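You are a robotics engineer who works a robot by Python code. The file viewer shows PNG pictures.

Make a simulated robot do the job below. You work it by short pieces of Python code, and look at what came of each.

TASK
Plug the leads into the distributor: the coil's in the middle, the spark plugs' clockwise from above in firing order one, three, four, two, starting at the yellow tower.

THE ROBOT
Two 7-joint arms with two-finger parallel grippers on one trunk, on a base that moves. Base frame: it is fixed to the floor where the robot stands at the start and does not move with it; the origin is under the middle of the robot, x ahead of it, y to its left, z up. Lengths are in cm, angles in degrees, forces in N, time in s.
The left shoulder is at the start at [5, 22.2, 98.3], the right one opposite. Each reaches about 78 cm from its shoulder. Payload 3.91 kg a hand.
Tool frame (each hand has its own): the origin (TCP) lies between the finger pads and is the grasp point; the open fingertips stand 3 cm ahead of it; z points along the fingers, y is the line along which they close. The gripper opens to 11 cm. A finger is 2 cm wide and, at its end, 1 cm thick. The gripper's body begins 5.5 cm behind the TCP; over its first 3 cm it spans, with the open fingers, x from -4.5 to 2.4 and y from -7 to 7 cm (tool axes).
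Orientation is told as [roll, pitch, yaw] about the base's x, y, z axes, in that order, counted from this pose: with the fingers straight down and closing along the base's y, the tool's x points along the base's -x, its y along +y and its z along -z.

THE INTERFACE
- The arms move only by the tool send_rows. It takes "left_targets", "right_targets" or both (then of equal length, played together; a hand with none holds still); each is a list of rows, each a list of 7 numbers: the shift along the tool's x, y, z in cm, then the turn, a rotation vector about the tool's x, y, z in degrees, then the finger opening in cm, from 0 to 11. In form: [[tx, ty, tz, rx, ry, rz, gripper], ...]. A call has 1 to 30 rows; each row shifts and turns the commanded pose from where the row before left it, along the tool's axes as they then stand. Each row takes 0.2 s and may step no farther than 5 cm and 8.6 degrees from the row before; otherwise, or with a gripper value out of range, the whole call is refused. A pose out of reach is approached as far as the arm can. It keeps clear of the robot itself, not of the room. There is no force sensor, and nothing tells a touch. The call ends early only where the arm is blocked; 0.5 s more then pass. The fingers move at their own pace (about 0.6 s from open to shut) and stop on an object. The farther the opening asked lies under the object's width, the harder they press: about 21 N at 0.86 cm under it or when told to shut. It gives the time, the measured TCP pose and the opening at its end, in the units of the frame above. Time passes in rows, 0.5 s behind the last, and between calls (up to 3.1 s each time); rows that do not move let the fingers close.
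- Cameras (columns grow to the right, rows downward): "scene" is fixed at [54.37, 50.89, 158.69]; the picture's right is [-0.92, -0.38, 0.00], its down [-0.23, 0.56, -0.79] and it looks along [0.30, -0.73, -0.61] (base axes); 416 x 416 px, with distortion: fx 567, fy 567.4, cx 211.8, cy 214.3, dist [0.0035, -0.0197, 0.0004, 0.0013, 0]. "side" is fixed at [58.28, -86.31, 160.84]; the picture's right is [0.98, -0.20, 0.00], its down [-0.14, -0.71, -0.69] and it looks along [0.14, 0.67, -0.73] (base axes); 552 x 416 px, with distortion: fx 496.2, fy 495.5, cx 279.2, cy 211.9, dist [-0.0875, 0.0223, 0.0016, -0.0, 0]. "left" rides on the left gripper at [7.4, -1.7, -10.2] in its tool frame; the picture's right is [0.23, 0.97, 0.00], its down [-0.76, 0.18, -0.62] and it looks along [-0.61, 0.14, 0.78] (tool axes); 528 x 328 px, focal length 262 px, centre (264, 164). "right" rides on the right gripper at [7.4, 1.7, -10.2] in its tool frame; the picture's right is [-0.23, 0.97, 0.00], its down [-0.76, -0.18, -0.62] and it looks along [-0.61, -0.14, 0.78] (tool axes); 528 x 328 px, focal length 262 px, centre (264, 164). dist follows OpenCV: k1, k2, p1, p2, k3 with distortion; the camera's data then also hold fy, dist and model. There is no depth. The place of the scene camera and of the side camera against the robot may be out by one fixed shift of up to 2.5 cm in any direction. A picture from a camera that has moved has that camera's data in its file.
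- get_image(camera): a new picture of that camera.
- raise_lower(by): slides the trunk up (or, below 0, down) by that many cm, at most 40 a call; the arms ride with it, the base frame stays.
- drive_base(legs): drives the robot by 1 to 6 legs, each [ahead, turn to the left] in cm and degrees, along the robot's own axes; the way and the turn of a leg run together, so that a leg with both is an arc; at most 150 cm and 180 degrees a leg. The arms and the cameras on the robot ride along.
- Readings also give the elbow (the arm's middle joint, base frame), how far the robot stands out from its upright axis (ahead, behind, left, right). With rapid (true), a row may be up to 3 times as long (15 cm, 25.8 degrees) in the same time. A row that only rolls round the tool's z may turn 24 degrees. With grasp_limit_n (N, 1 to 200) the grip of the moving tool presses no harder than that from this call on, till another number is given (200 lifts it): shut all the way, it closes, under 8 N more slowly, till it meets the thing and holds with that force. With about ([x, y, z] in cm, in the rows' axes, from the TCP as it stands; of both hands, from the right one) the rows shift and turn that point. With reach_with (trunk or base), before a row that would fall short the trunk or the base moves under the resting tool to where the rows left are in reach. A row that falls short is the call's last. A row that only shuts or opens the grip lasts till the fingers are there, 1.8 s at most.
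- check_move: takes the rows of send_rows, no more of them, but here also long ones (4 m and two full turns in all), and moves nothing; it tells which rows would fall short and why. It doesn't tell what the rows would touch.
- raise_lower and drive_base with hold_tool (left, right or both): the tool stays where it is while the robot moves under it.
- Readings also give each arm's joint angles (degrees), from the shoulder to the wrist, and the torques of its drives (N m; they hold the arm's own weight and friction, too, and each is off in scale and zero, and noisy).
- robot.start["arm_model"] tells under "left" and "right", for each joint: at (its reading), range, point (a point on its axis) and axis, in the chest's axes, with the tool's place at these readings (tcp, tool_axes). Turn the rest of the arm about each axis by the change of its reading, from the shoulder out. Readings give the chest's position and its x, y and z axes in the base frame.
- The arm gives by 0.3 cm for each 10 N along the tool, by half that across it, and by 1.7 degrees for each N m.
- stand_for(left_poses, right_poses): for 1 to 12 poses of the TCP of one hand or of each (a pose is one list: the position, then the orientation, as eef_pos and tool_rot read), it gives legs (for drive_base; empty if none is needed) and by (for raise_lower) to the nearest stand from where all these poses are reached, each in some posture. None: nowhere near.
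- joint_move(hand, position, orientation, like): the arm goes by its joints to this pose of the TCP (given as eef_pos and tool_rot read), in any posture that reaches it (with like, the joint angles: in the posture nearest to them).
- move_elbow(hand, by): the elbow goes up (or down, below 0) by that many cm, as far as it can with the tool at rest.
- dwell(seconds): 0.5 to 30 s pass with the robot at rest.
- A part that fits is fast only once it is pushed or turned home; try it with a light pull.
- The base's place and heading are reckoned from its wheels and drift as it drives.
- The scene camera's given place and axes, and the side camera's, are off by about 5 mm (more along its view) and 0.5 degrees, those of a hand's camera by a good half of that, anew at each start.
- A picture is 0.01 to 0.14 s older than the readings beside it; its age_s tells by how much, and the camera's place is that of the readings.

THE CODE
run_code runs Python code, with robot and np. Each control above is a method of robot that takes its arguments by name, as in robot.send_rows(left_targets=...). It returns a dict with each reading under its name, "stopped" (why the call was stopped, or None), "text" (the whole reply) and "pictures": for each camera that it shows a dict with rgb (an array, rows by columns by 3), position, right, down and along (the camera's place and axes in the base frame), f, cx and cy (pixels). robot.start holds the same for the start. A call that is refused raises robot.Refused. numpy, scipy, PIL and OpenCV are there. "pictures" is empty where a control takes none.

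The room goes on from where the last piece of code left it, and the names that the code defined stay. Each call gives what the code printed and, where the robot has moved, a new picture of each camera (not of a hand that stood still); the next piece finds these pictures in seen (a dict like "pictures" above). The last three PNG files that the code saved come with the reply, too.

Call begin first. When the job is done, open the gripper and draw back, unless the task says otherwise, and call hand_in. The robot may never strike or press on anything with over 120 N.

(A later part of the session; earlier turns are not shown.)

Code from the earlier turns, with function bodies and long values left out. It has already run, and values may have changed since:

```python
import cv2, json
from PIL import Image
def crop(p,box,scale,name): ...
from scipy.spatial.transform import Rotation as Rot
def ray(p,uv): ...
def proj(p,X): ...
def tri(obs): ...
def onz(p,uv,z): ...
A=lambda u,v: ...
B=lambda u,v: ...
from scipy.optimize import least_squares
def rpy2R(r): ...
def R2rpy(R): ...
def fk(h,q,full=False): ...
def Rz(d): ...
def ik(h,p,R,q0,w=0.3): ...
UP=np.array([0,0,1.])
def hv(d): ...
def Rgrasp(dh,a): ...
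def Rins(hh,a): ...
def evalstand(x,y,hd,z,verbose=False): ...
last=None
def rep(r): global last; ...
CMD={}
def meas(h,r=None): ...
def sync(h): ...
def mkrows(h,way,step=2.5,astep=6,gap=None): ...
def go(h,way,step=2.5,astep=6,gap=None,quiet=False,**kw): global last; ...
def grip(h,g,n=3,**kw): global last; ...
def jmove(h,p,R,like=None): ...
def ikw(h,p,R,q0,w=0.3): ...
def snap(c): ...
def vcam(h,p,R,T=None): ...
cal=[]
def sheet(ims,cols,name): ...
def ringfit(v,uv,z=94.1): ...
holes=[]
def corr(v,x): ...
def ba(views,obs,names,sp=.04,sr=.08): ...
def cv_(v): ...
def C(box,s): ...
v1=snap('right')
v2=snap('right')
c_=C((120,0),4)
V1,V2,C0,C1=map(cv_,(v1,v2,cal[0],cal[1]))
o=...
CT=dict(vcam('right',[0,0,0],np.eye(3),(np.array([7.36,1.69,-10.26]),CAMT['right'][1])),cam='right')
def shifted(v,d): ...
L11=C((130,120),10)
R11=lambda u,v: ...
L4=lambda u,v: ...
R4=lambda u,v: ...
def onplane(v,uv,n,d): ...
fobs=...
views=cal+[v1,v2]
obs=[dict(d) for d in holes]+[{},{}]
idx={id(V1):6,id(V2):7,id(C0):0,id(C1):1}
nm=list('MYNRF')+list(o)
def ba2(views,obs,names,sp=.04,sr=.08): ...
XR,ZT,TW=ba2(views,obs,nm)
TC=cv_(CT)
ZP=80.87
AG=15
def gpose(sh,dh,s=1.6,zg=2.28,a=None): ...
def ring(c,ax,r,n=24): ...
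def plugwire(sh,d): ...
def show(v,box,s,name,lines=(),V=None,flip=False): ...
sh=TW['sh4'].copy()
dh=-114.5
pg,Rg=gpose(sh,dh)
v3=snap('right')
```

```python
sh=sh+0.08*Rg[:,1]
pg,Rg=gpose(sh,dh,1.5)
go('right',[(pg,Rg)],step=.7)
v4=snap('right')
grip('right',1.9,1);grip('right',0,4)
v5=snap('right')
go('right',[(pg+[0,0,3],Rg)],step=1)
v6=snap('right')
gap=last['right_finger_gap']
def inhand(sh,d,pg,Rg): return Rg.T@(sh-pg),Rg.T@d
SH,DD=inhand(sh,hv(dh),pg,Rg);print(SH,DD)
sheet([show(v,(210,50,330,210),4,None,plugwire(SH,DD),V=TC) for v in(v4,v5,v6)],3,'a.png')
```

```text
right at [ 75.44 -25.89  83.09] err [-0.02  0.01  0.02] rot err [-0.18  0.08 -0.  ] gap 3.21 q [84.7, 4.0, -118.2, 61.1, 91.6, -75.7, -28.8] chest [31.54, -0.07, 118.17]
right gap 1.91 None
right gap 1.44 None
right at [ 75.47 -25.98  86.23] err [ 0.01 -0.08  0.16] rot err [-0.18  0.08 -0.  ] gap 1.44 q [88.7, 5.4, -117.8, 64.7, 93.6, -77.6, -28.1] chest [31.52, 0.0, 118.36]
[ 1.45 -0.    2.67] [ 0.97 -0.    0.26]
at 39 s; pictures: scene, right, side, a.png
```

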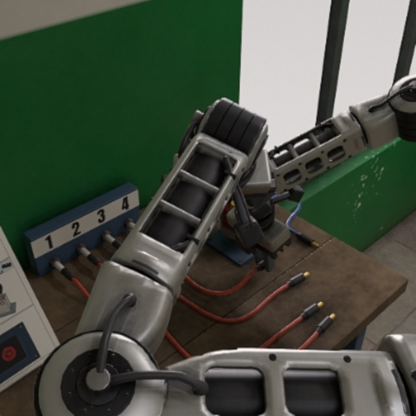

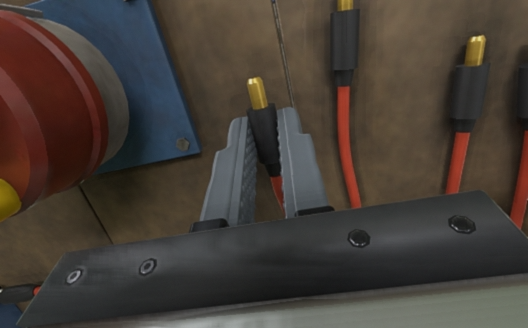

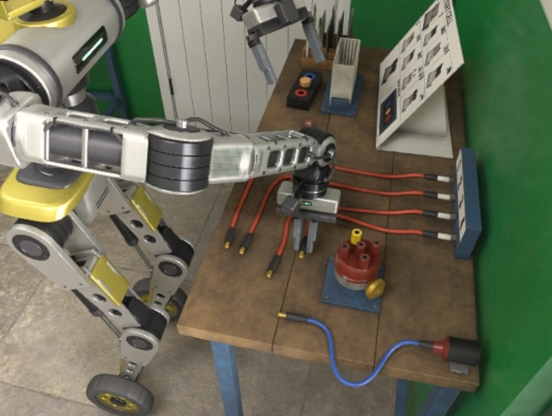

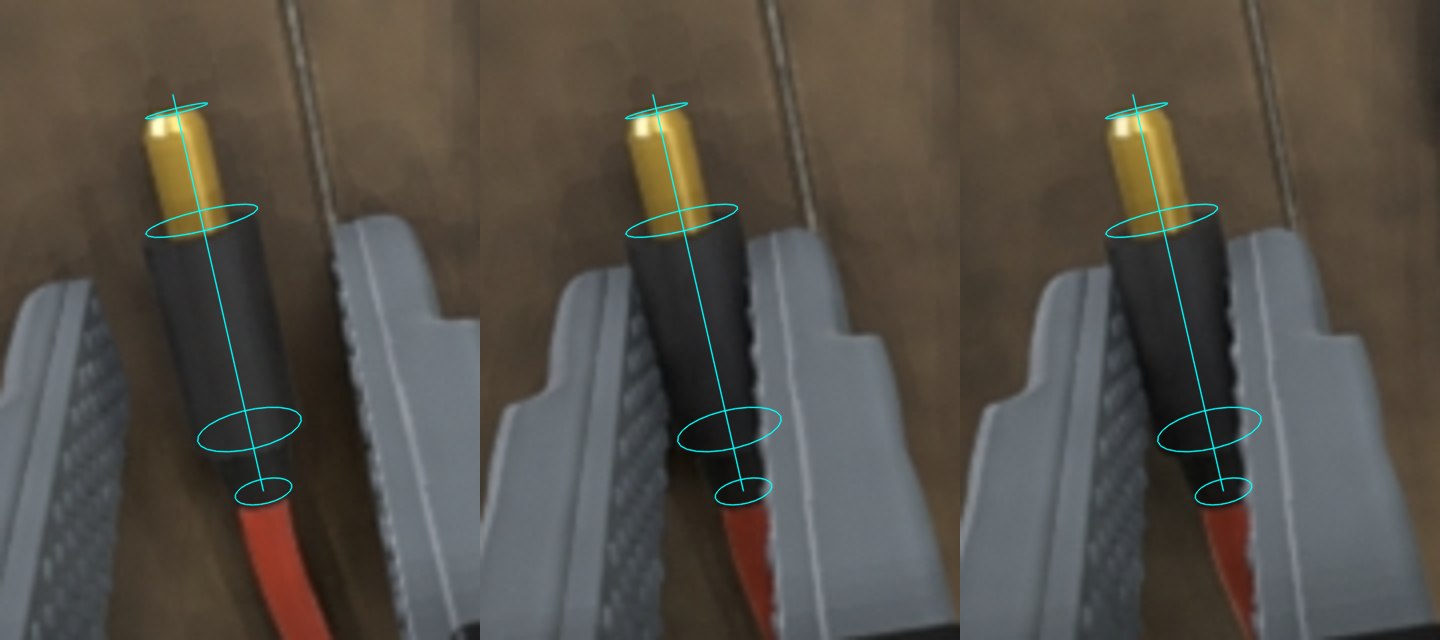

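```python
import itertools
def boxpts(x,y,z,n=4): return np.array(list(itertools.product(np.linspace(*x,n),np.linspace(*y,2*n),np.linspace(*z,n))))
def handpts(gap,sg=1):
    g=gap/2
    return {'fing':np.r_[boxpts((-1,1),(g,g+1.05),(0,2.7)),boxpts((-1,1),(-g-1.05,-g),(0,2.7)),boxpts((-1,1),(g,g+1.55),(-5.5,0)),boxpts((-1,1),(-g-1.55,-g),(-5.5,0))],
     'body':np.r_[boxpts((-4.5,2.4),(-7,7),(-8.5,-5.5)),boxpts((-4.5,4.5),(-7,7),(-14,-8.5))],'cam':boxpts((4.5,10.5),(sg*1.7-3,sg*1.7+3),(-14,-8)),'wrist':boxpts((-5,5),(-5,5),(-24,-14))}
def clear(p,R,gap=1.5,sg=1):
    out={}
    for k,P in handpts(gap,sg).items():
        W=P@R.T+p;rr=np.linalg.norm(W[:,:2]-TW['M'][:2],axis=1)-4.6;dz=W[:,2]-92.4
        d=np.where((rr>0)&(dz>0),np.hypot(rr,dz),np.maximum(rr,dz))
        out[k]=(round(float(d.min()),1),round(float(W[:,2].min()-80.15),1))
    return out
def bysh(s,R): return (np.array(s,float)-R@SH,R)
def chk(way,outlet,h='right'):
    rows,_=mkrows(h,way,step=3,astep=12);p,R=CMD[h]
    for r in rows:
        p=p+R@np.array(r[:3]);R=R@Rot.from_rotvec(np.radians(r[3:6])).as_matrix()
        print((p+R@SH).round(1),'span',round(np.linalg.norm(p+R@(SH-4*DD)-outlet),1),clear(p,R))
    print(robot.check_move(**{h+'_targets':rows[:30]})['text'])
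OUT={4:np.array([100.5,-26.6,82.3]),3:np.array([102.9,-21.1,82.3]),2:np.array([105.3,-15.6,82.3]),1:np.array([107.7,-10.2,82.3]),'c':np.array([90.1,-50.2,82.3])}
way=[bysh((77,-25,90),Rgrasp(-130,0)),bysh((80,-26,94),Rins(30,60)),bysh((83,-29,95.4),Rins(20,35)),bysh((83.5,-32,95.4),Rins(20,15))]
chk(way,OUT[4])
```

```text
[ 75.4 -26.9  85.9] span 23.7 {'fing': (4.8, 5.3), 'body': (1.8, 12.7), 'cam': (6.9, 16.7), 'wrist': (10.6, 21.0)}
[ 76.2 -25.9  87.9] span 23.3 {'fing': (4.9, 7.5), 'body': (3.8, 15.4), 'cam': (8.3, 18.6), 'wrist': (12.5, 23.8)}
[ 77. -25.  90.] span 23.2 {'fing': (5.0, 9.8), 'body': (5.8, 18.0), 'cam': (9.8, 20.5), 'wrist': (14.4, 26.5)}
[ 77.9 -25.3  91.2] span 22.9 {'fing': (4.4, 11.1), 'body': (6.9, 18.8), 'cam': (10.2, 19.9), 'wrist': (14.9, 26.8)}
[ 78.9 -25.6  92.6] span 22.9 {'fing': (3.9, 12.5), 'body': (7.7, 19.6), 'cam': (10.6, 19.3), 'wrist': (15.3, 26.8)}
[ 80. -26.  94.] span 23.3 {'fing': (3.6, 14.0), 'body': (8.2, 20.4), 'cam': (10.8, 18.6), 'wrist': (15.5, 26.5)}
[ 81.  -27.   94.4] span 23.2 {'fing': (2.9, 14.5), 'body': (7.9, 20.0), 'cam': (9.9, 17.0), 'wrist': (14.9, 25.1)}
[ 82.  -28.   94.9] span 23.2 {'fing': (2.9, 15.0), 'body': (7.5, 19.6), 'cam': (9.0, 15.4), 'wrist': (14.3, 23.5)}
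[ 83.  -29.   95.4] span 23.5 {'fing': (3.3, 15.6), 'body': (7.0, 19.2), 'cam': (8.0, 14.0), 'wrist': (13.5, 21.9)}
[ 83.3 -30.5  95.4] span 24.0 {'fing': (3.4, 15.6), 'body': (5.9, 17.2), 'cam': (6.8, 11.5), 'wrist': (12.6, 19.0)}
[ 83.5 -32.   95.4] span 24.7 {'fing': (3.4, 15.7), 'body': (4.9, 15.2), 'cam': (6.0, 9.3), 'wrist': (12.0, 16.1)}
every row is in reach
at 39 s; pictures: scene, side
```

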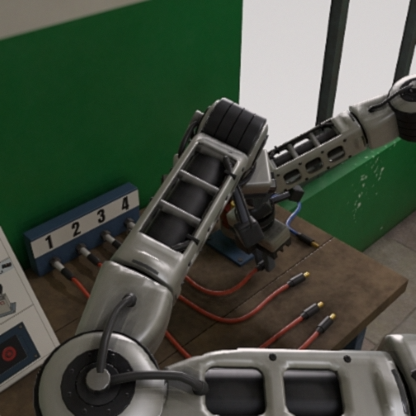

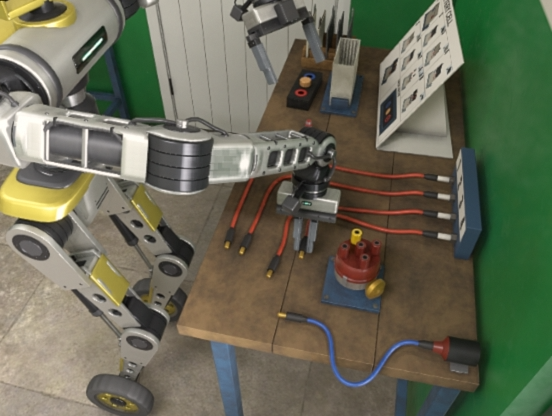

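```python
go('right',way,step=1.5,astep=5)
v7=snap('right');l1=snap('left');s1=snap('side')
def wsh(h='right'):
    p,R=CMD[h];return p+R@SH,R@DD
def towwire(ks='MYNRF'): return [ring(TW[k],UP,.85) for k in ks]+[ring(TW[k],UP,.42) for k in ks]
sheet([show(v7,(170,0,350,170),4,None,towwire()+plugwire(*wsh())),show(l1,(140,20,260,130),6,None,towwire()+plugwire(*wsh()),flip=True)],2,'a.png')
crop(s1,(280,150,480,320),5,'b.png')
```

```text
right at [ 81.48 -32.78  97.51] err [ 0.05 -0.03  0.02] rot err [ 0.22  0.08 -0.53] gap 1.44 q [60.5, 47.5, -79.1, 93.8, 31.9, -6.7, 38.8] chest [31.53, 0.0, 118.34]
at 45 s; pictures: scene, right, side, a.png, b.png
```

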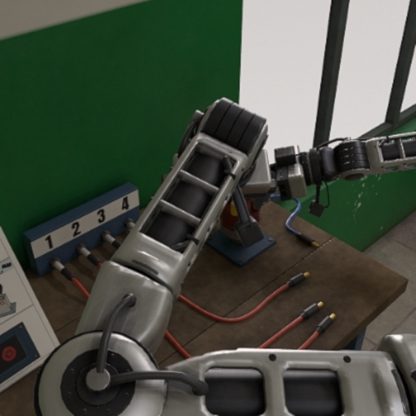

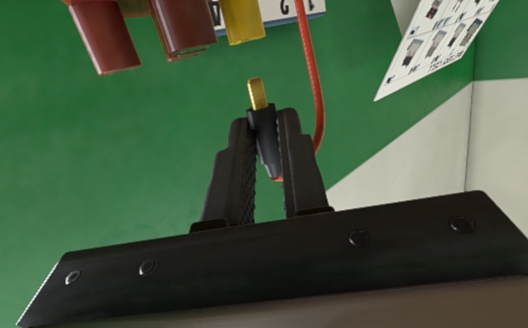

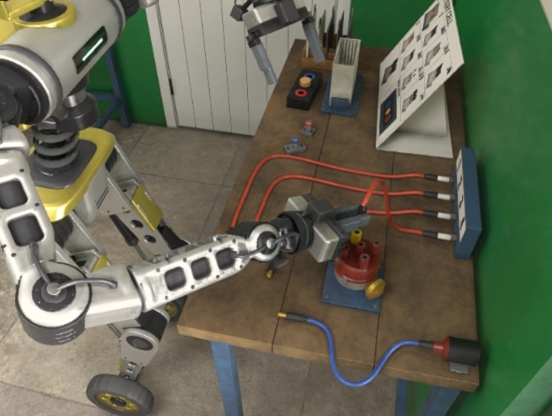

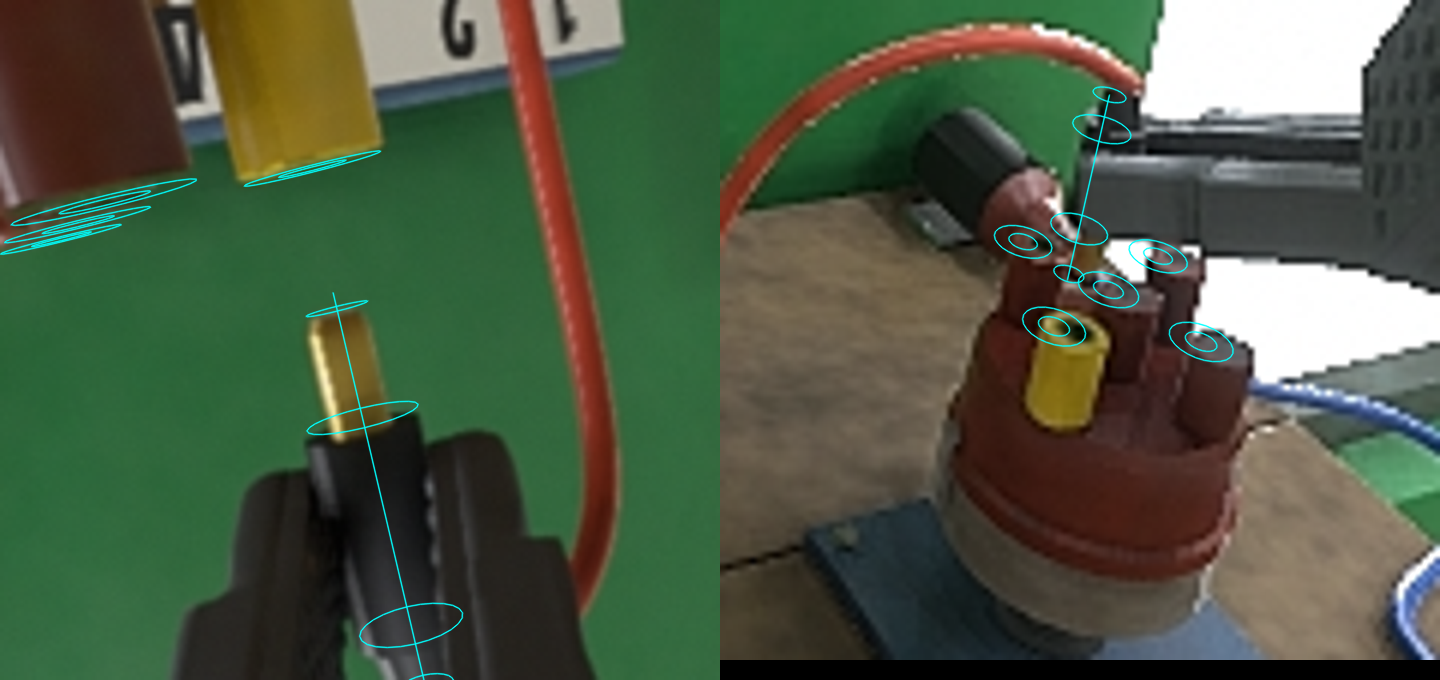

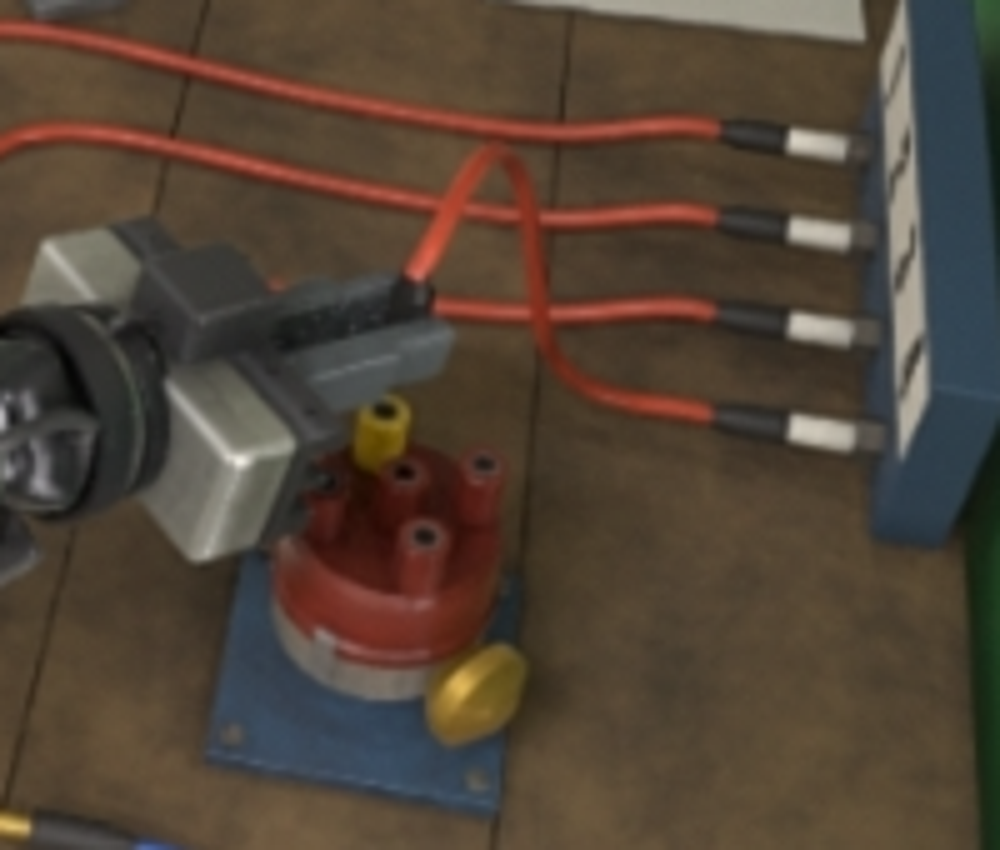

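```python
Ri=Rins(20,15)
go('right',[bysh(TW['R']+[0,0,2.6],Ri)],step=1.2)
# candidate left watching poses
for p,R in [((84,-20,104),Rins(-75,45)),((86,-20,105),Rins(-75,50)),((88,-21,104),Rins(-80,45)),((84,-19,104),Rins(-85,45))]:
    c=vcam('left',p,R);print(c['position'],np.linalg.norm(c['position']-TW['M']),proj(c,[TW['M'],TW['R'],TW['Y']]).ravel(),ikw('left',p,R,last['left_joint angles']))
s1=snap('side');crop(s1,(280,150,480,320),5,'b.png')
```

```text
right at [ 81.1  -38.42  97.18] err [ 0.04 -0.02  0.11] rot err [ 0.15  0.27 -0.03] gap 1.44 q [72.5, 51.2, -95.4, 86.9, 36.4, 5.9, 42.1] chest [31.54, -0.01, 118.33]
[ 79.12  -8.38 106.06] 30.02077651606845 [218.62  55.94 210.62  66.01 228.27  43.79] (array([ 73.94,  28.49, -69.01,  90.18,  71.67, -57.98,   5.41]), np.float64(2.8527361558298742e-05), np.float64(51.486219956341344), array([ 73.57,  20.38, 111.54]))
[ 81.18  -8.6  108.14] 30.624779470211035 [199.96  56.21 193.19  68.06 208.1   41.95] (array([ 79.37,  25.71, -71.48,  82.2 ,  77.71, -62.23,   1.03]), np.float64(0.0003489329759236068), np.float64(48.70874916735191), array([ 74.07,  18.71, 113.86]))
[ 84.15  -9.   106.06] 29.18704144902532 [192.84  43.03 189.03  55.71 197.52  27.39] (array([ 74.19,  23.42, -65.35,  75.14,  80.25, -59.14, -13.  ]), np.float64(0.00015497315956625627), np.float64(46.42487919148807), array([ 73.6 ,  17.78, 111.5 ]))
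[ 81.21  -6.71 106.06] 31.288522726490065 [240.49  68.07 235.13  77.89 246.95  56.19] (array([ 72.37,  29.3 , -65.6 ,  86.78,  82.02, -59.88, -11.97]), np.float64(9.197967032323179e-05), np.float64(52.303889864701816), array([ 73.4 ,  20.9 , 110.99]))
at 46 s; pictures: scene, right, side, b.png
```

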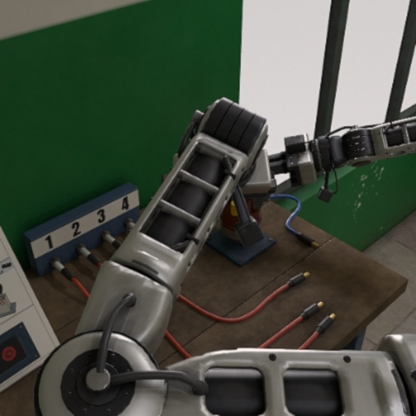

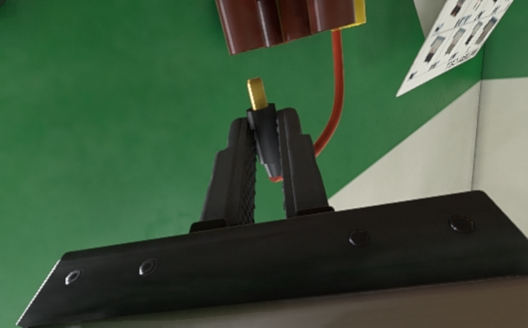

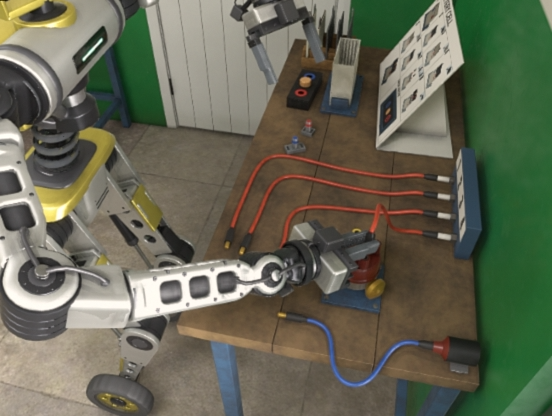

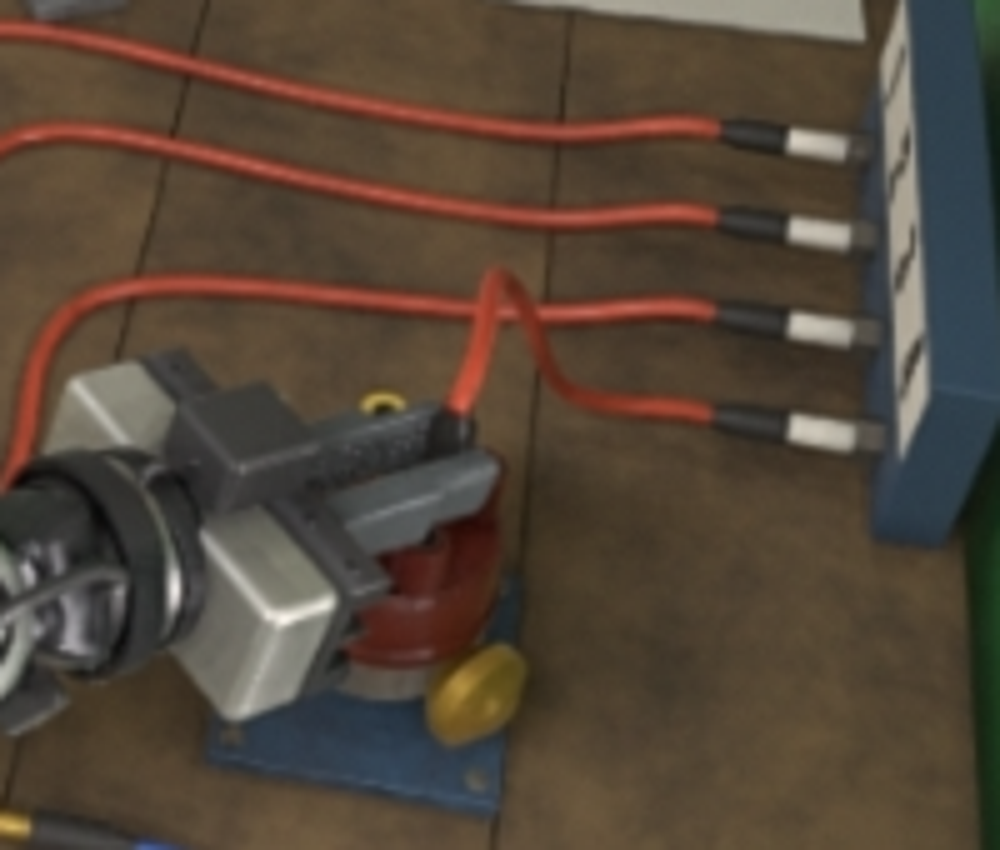

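```python
LW=(np.array([84,-21,103.]),Rins(-80,43));LP=CMD['left']
go('left',[LW],gap=0)
l2=snap('left');v8=snap('right')
sheet([show(v8,(200,0,320,130),6,None,towwire('R')+plugwire(*wsh()),flip=True),show(l2,(180,20,270,110),9,None,towwire()+plugwire(*wsh()),flip=True)],2,'a.png')
sheet([show(v8,(200,0,320,130),6,None,flip=True),show(l2,(180,20,270,110),9,None,flip=True)],2,'b.png')
```

```text
left at [ 83.95 -21.05 103.02] err [-0.05 -0.05  0.02] rot err [0.1  0.02 0.1 ] gap 0.01 q [80.4, 29.3, -81.0, 87.0, 82.3, -46.9, -1.3] chest [31.58, -0.13, 118.52]
at 48 s; pictures: scene, left, side, a.png, b.png
```

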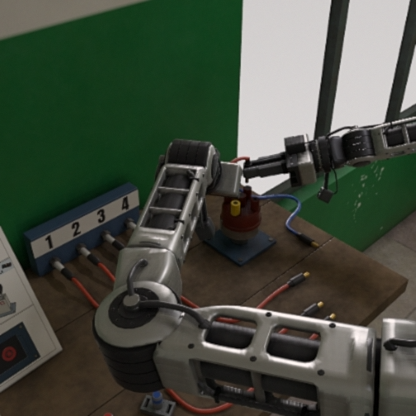

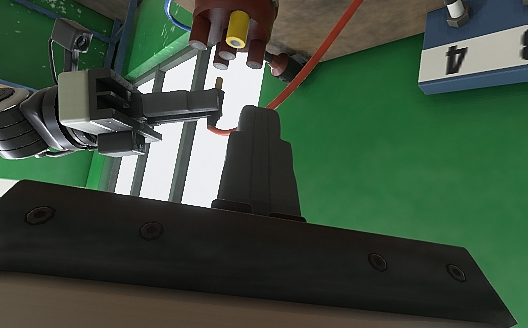

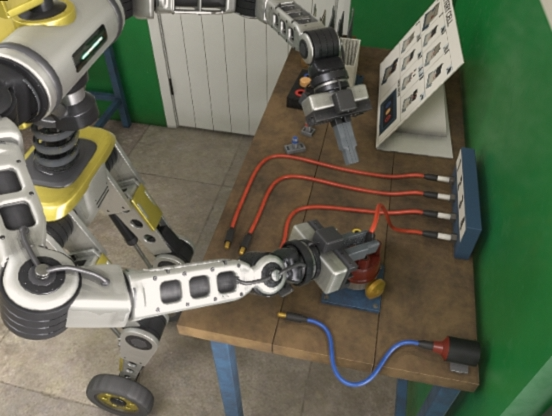

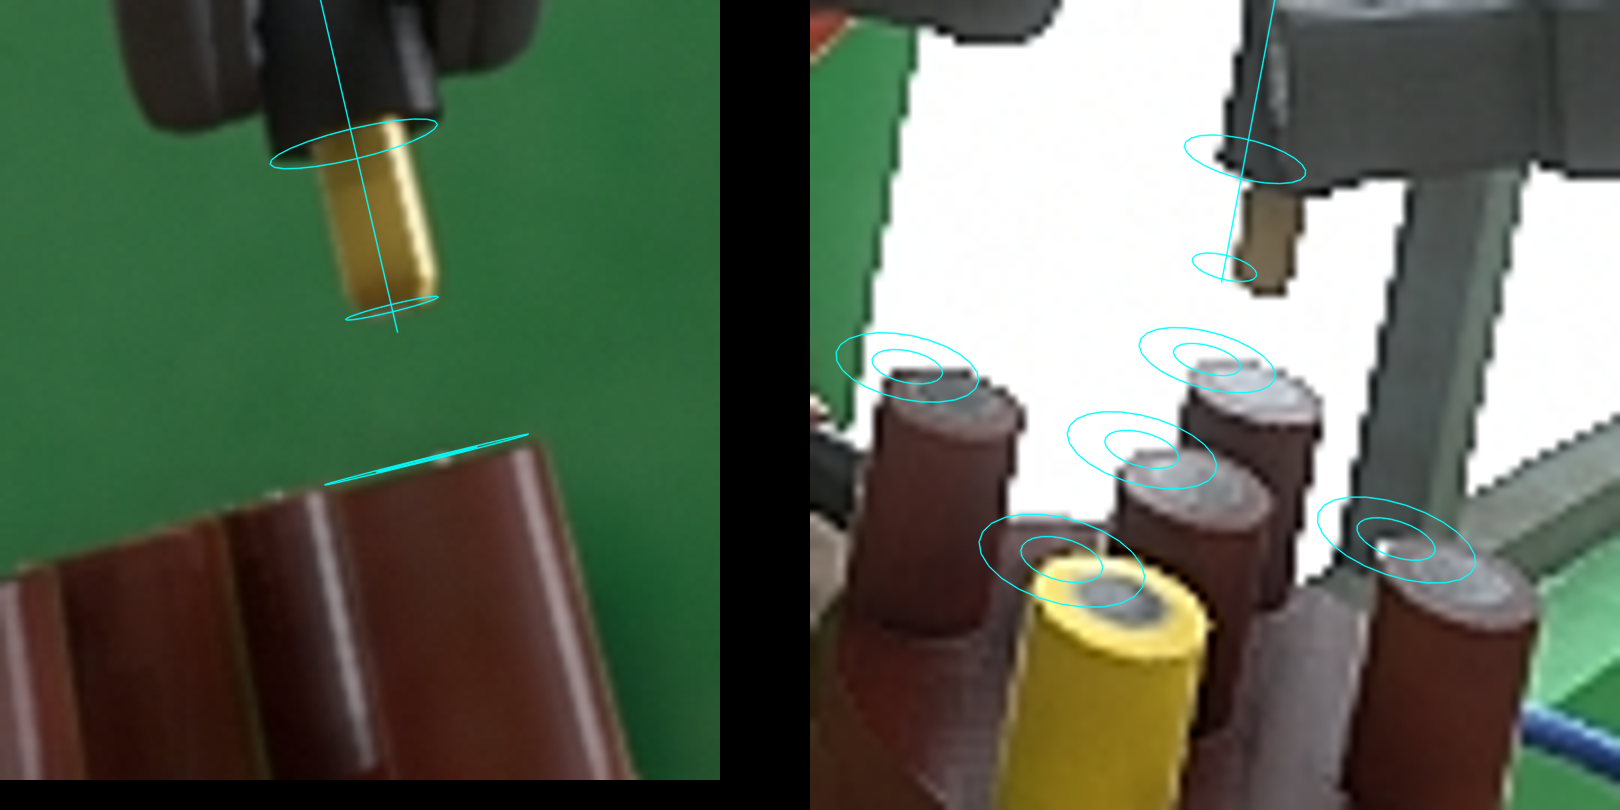

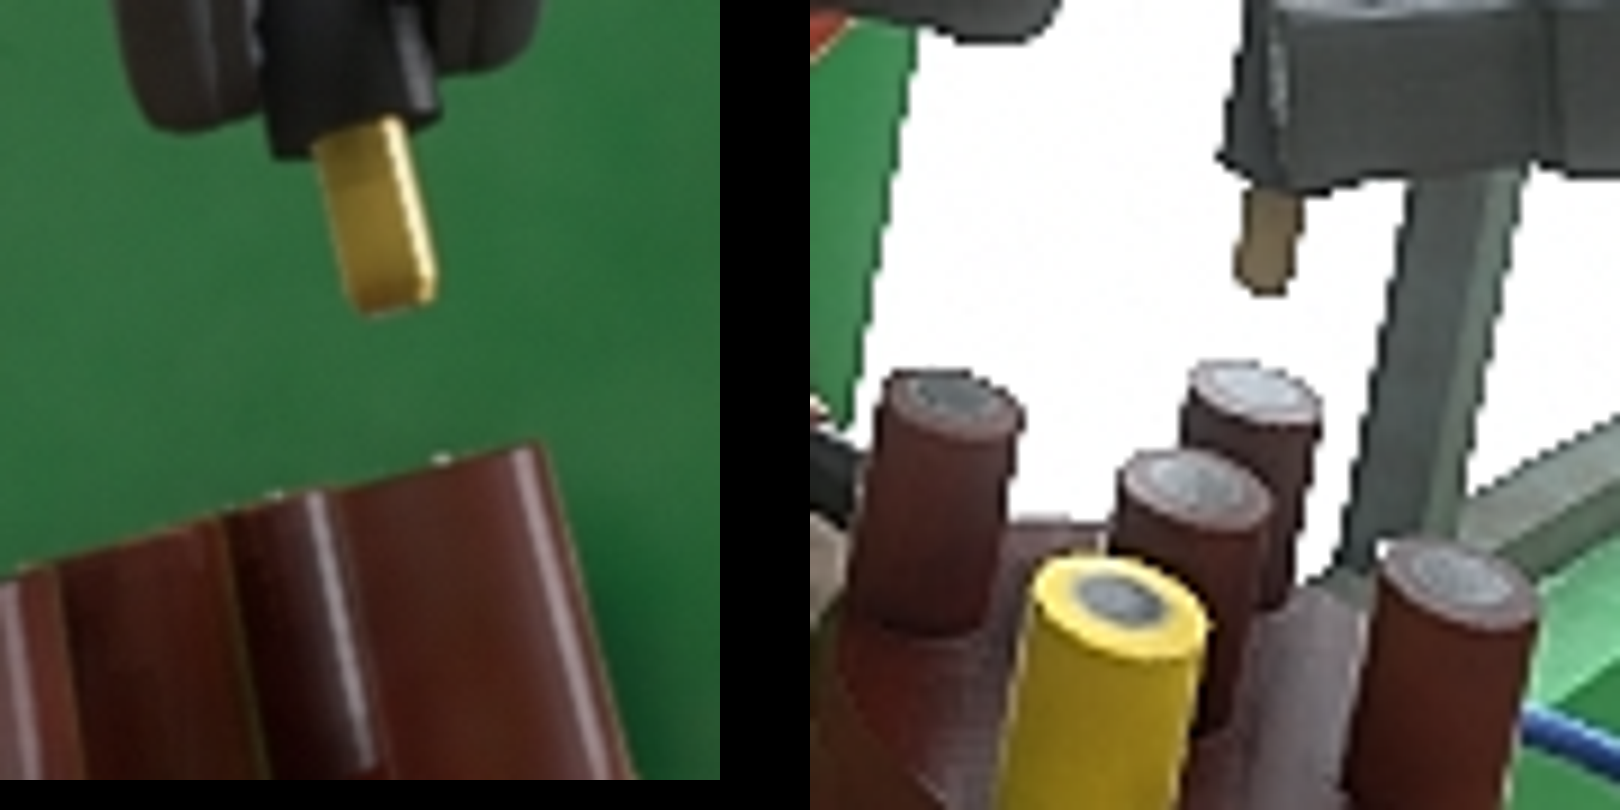

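```python
def FL(box,s,x0=0): return lambda X,Y:(box[2]-(X-x0+.5)/s-.5,box[3]-(Y+.5)/s-.5)
fl=FL((180,20,270,110),9,810)
lob={'F':fl(952,403),'R':fl(1253,393),'M':fl(1193,488),'Y':fl(1120,602),'N':fl(1458,583)}
def fitleft(v,lob,x0=np.zeros(6)):
    f=lambda x:np.r_[((proj(corr(v,x),[TW[k] for k in lob])-.5-np.array(list(lob.values())))/.3).ravel(),(x-x0)/.3]
    r=least_squares(f,x0);print('XL',r.x,r.fun[:2*len(lob)]*.3);return r.x
XL=fitleft(l2,lob)
fr=FL((200,0,320,130),6)
print('tip',tri([(cv_(v8),fr(397,307)),(cv_(l2),fl(1264,283))]),'tower',tri([(cv_(v8),fr(439,464)),(cv_(l2),lob['R'])]))
OFF=-0.08*Ri[:,1]
go('right',[bysh(TW['R']+OFF+[0,0,1.8],Ri)],step=.5)
def pair(k,name='a.png',wire=True):
    l=snap('left');v=snap('right')
    c=proj(cv_(l),TW[k]+[0,0,.7])[0].round().astype(int);bl=(int(c[0]-30),int(c[1]-32),int(c[0]+30),int(c[1]+33));br=(200,30,320,160)
    ims=[show(v,br,6,None,flip=True),show(l,bl,12,None,flip=True)]
    sheet(ims,2,name)
    if wire: sheet([show(v,br,6,None,towwire(k)+plugwire(*wsh()),flip=True),show(l,bl,12,None,towwire(k)+plugwire(*wsh()),flip=True)],2,'w.png')
    return cv_(v),cv_(l),FL(br,6),FL(bl,12,720)
VR,VL,fr,fl=pair('R')
```

```text
XL [ 0.51  0.15  0.45 -0.2   0.03  0.01] [-0.13  0.05 -0.29 -0.08 -0.1   0.    0.22 -0.2   0.28  0.25]
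tip (array([ 83.28, -37.69,  93.65]), array([0.08, 0.08])) tower (array([ 83.17, -37.74,  92.33]), array([0.01, 0.01]))
right at [ 81.1  -38.57  96.29] err [ 0.01 -0.09  0.02] rot err [ 0.03  0.22 -0.31] gap 1.44 q [70.4, 50.5, -94.3, 85.5, 36.1, 6.6, 41.2] chest [31.58, -0.13, 118.52]
at 49 s; pictures: scene, right, side, a.png, w.png
```

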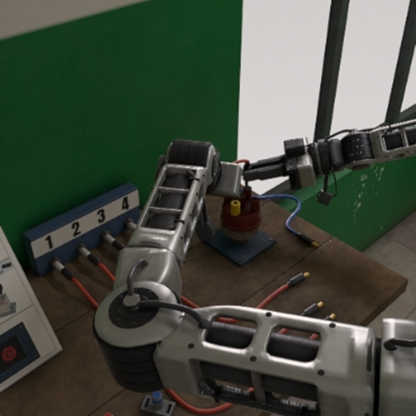

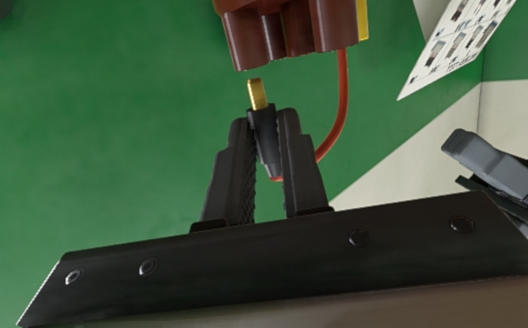

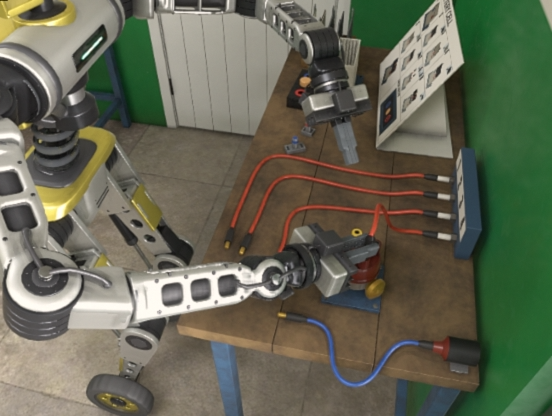

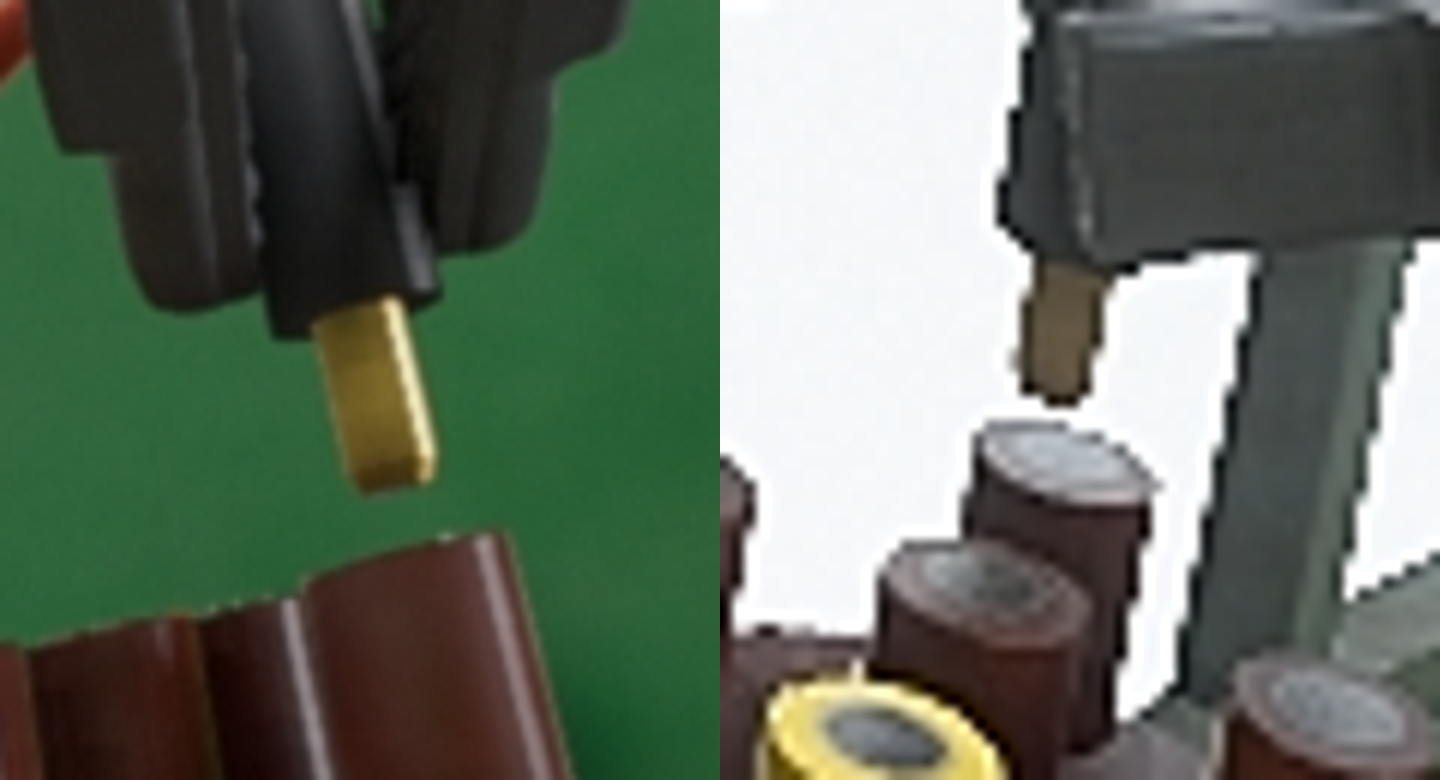

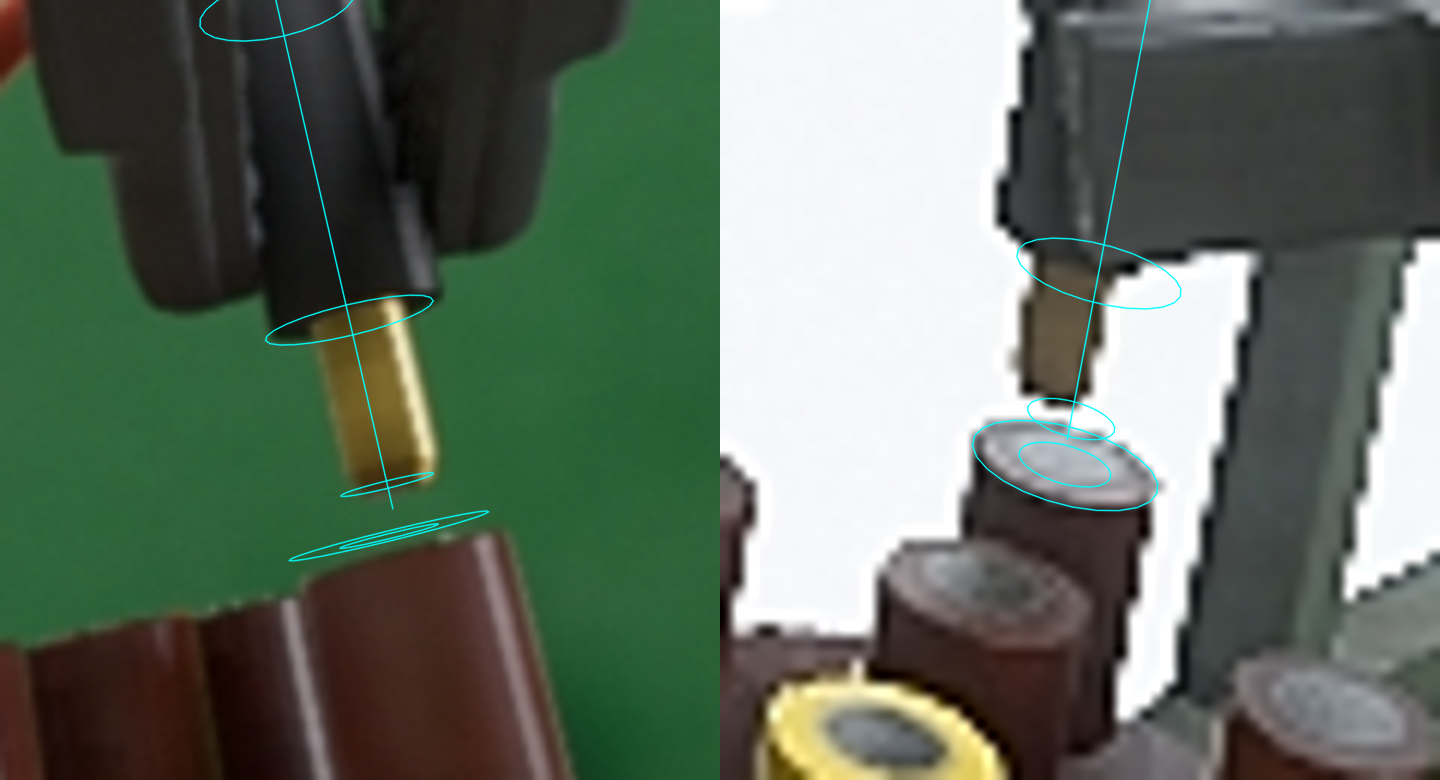

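```python
tip=tri([(VR,fr(396,484)),(VL,fl(1054,390))]);tw=tri([(VR,fr(405,556)),(VL,fl(1064,463))]);print(tip,tw)
d=tw[0]-tip[0];print(d)
OFF=OFF+[d[0],d[1],0]
go('right',[bysh(TW['R']+OFF+[0,0,1.6],Ri)],step=.5)
VR,VL,fr,fl=pair('R')
```

```text
(array([ 83.36, -37.79,  92.86]), array([0.09, 0.09])) (array([ 83.14, -37.77,  92.25]), array([0.07, 0.07]))
[-0.22  0.02 -0.6 ]
right at [ 80.68 -38.48  96.02] err [-0.19 -0.02 -0.05] rot err [ 0.14  0.16 -0.22] gap 1.44 q [69.8, 50.9, -93.9, 85.8, 36.0, 6.7, 40.9] chest [31.57, -0.14, 118.52]
at 50 s; pictures: scene, side, a.png, w.png
```

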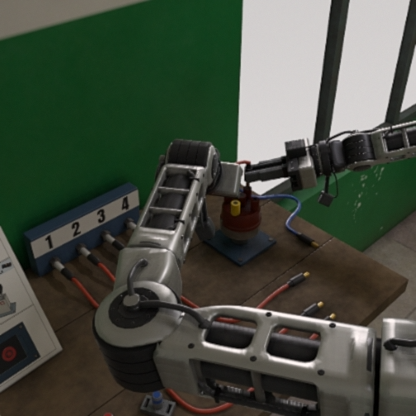

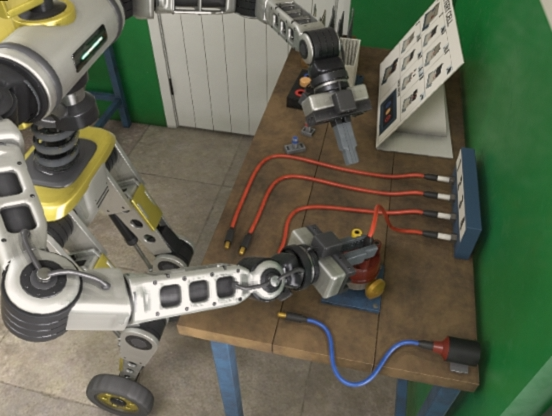

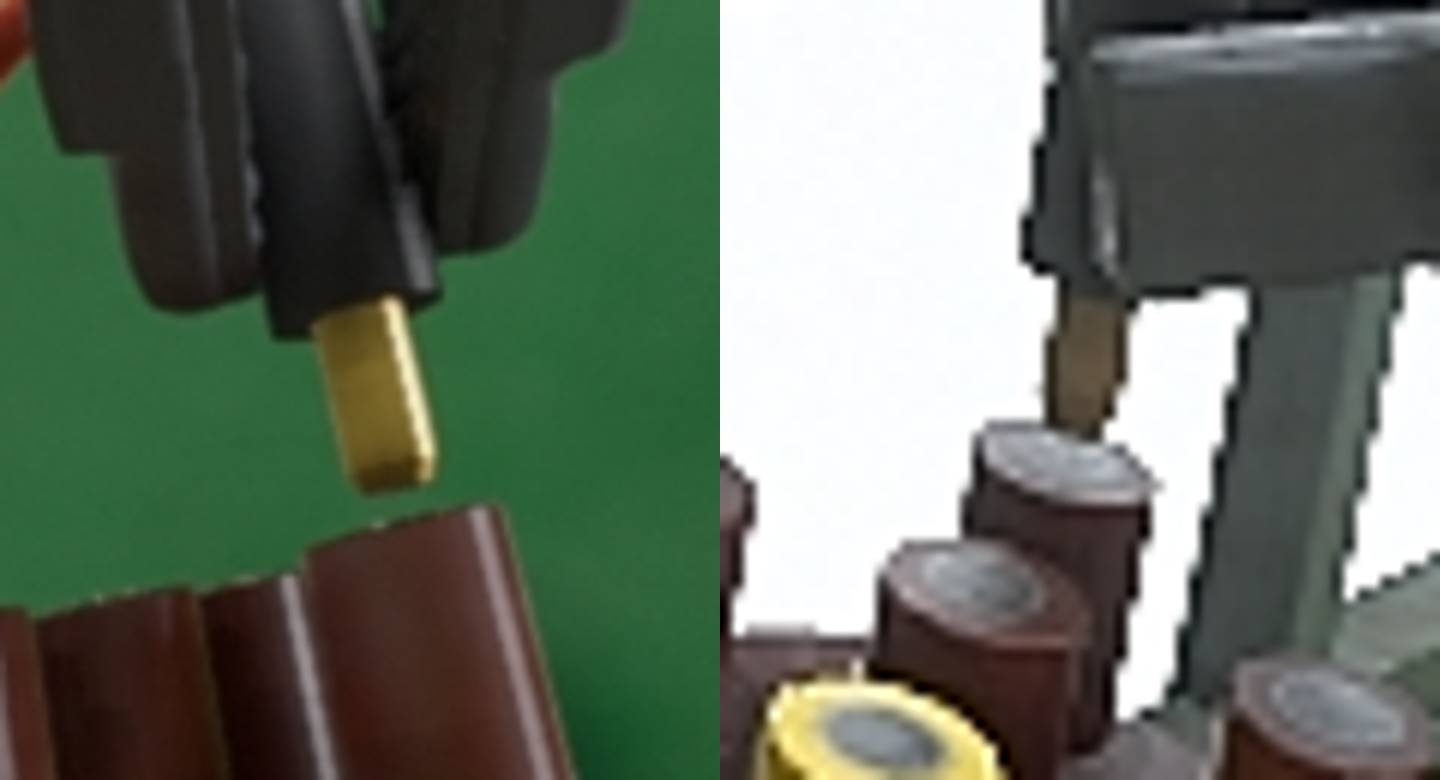

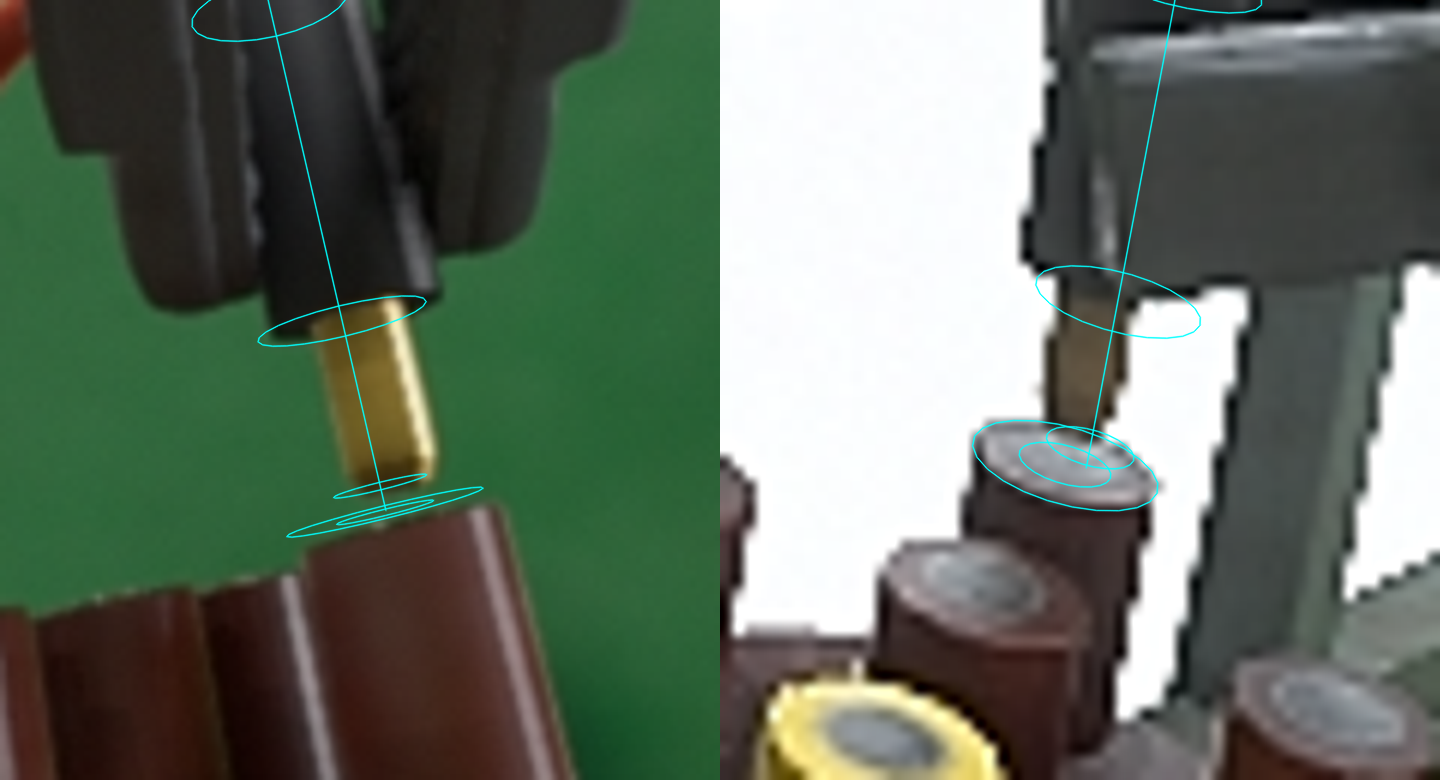

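```python
print(last['right_joint torques'])
go('right',[bysh(TW['R']+OFF+[0.02,0.02,0.6],Ri)],step=.25)
print(last['right_joint torques'])
VR,VL,fr,fl=pair('R',wire=False)
```

```text
[13.38, 2.67, 6.58, -0.62, 0.07, 0.92, 0.08]
right at [ 80.88 -38.51  95.23] err [-0.01 -0.07  0.16] rot err [ 0.2  -0.03 -0.22] gap 1.44 q [67.8, 50.3, -92.4, 84.7, 35.8, 7.3, 39.9] chest [31.54, -0.12, 118.53]
[10.63, 1.71, 5.32, -1.02, -0.02, 0.38, -0.01]
at 51 s; pictures: scene, right, side, a.png
```

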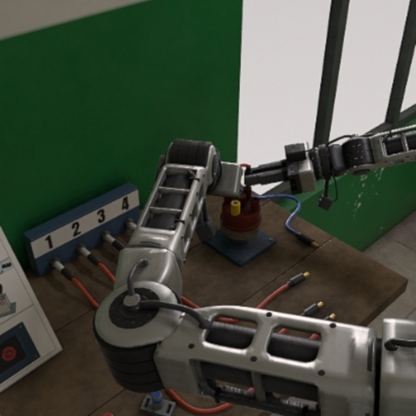

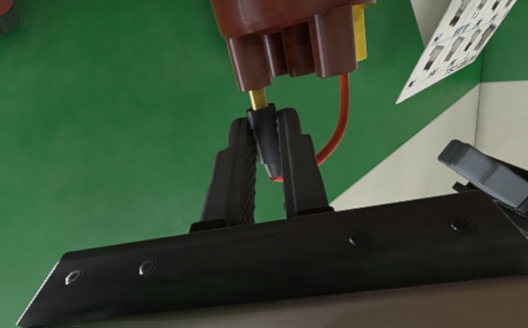

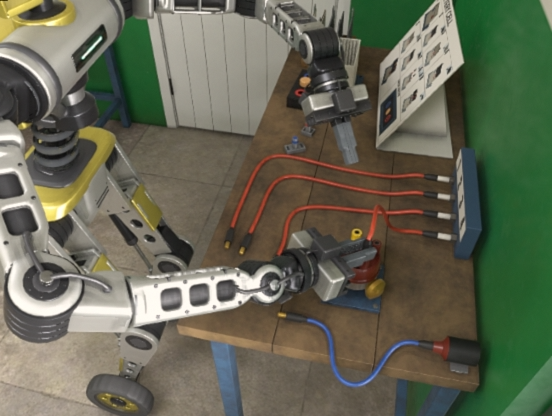

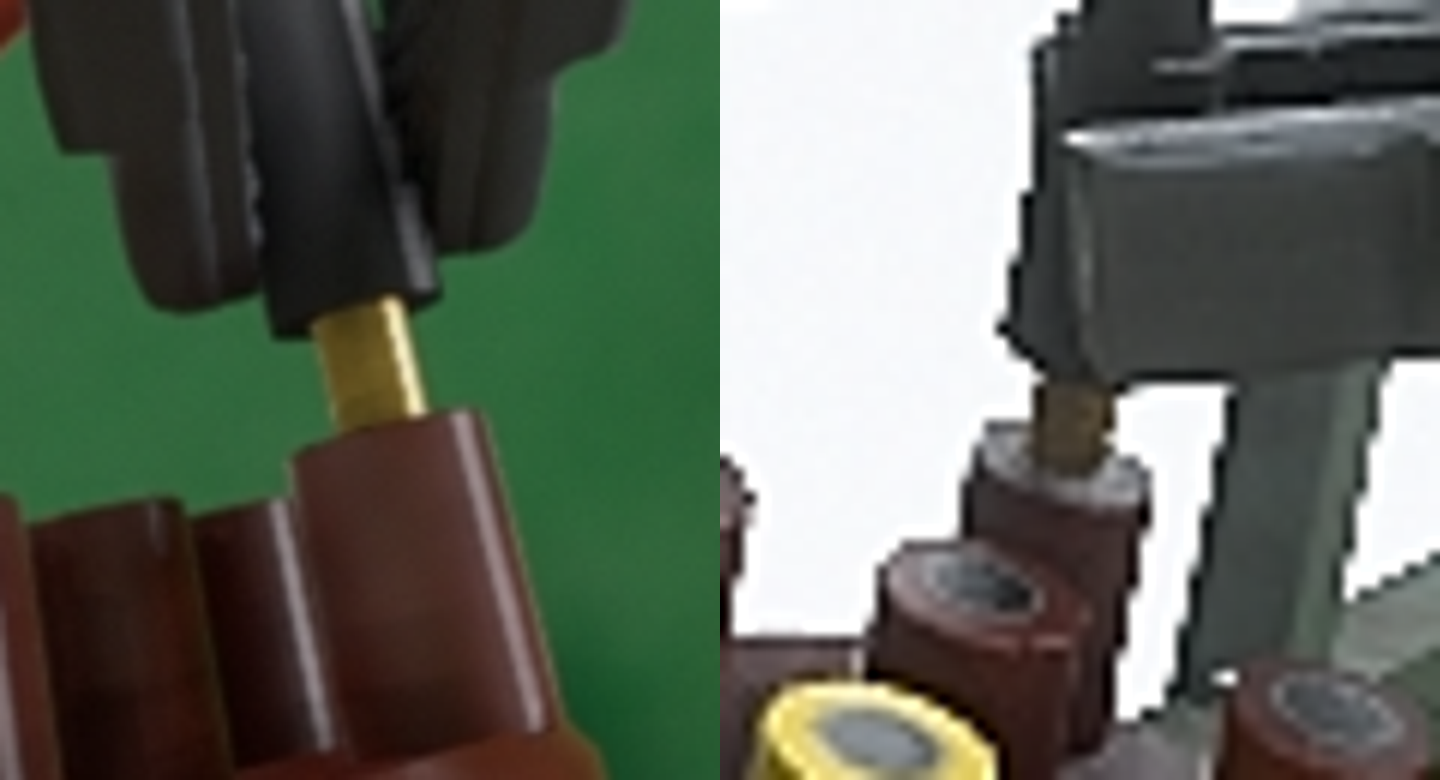

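```python
for z in (0.3,0.0,-0.25):
    go('right',[bysh(TW['R']+OFF+[0.02,0.02,z],Ri)],step=.15)
    print(z,last['right_joint torques'])
VR,VL,fr,fl=pair('R',wire=False)
```

```text
right at [ 80.93 -38.64  95.06] err [ 0.04 -0.2   0.29] rot err [ 0.24  0.09 -0.03] gap 1.44 q [67.5, 50.1, -92.5, 84.2, 35.8, 7.8, 39.8] chest [31.54, -0.11, 118.52]
0.3 [11.25, 2.23, 5.59, -1.27, 0.04, 0.28, -0.04]
right at [ 80.83 -38.47  94.89] err [-0.06 -0.03  0.42] rot err [ 0.33 -0.31  0.07] gap 1.44 q [67.0, 49.9, -92.1, 83.9, 35.7, 8.1, 39.5] chest [31.54, -0.03, 118.48]
0.0 [9.39, 2.41, 4.39, -1.69, 0.0, -0.15, -0.07]
right at [ 80.81 -38.54  94.83] err [-0.08 -0.1   0.61] rot err [ 0.25 -0.33 -0.22] gap 1.44 q [66.8, 49.8, -92.0, 83.7, 35.7, 8.3, 39.4] chest [31.52, -0.02, 118.47]
-0.25 [8.65, 2.85, 3.44, -1.39, -0.07, -0.45, -0.09]
at 53 s; pictures: scene, right, side, a.png
```

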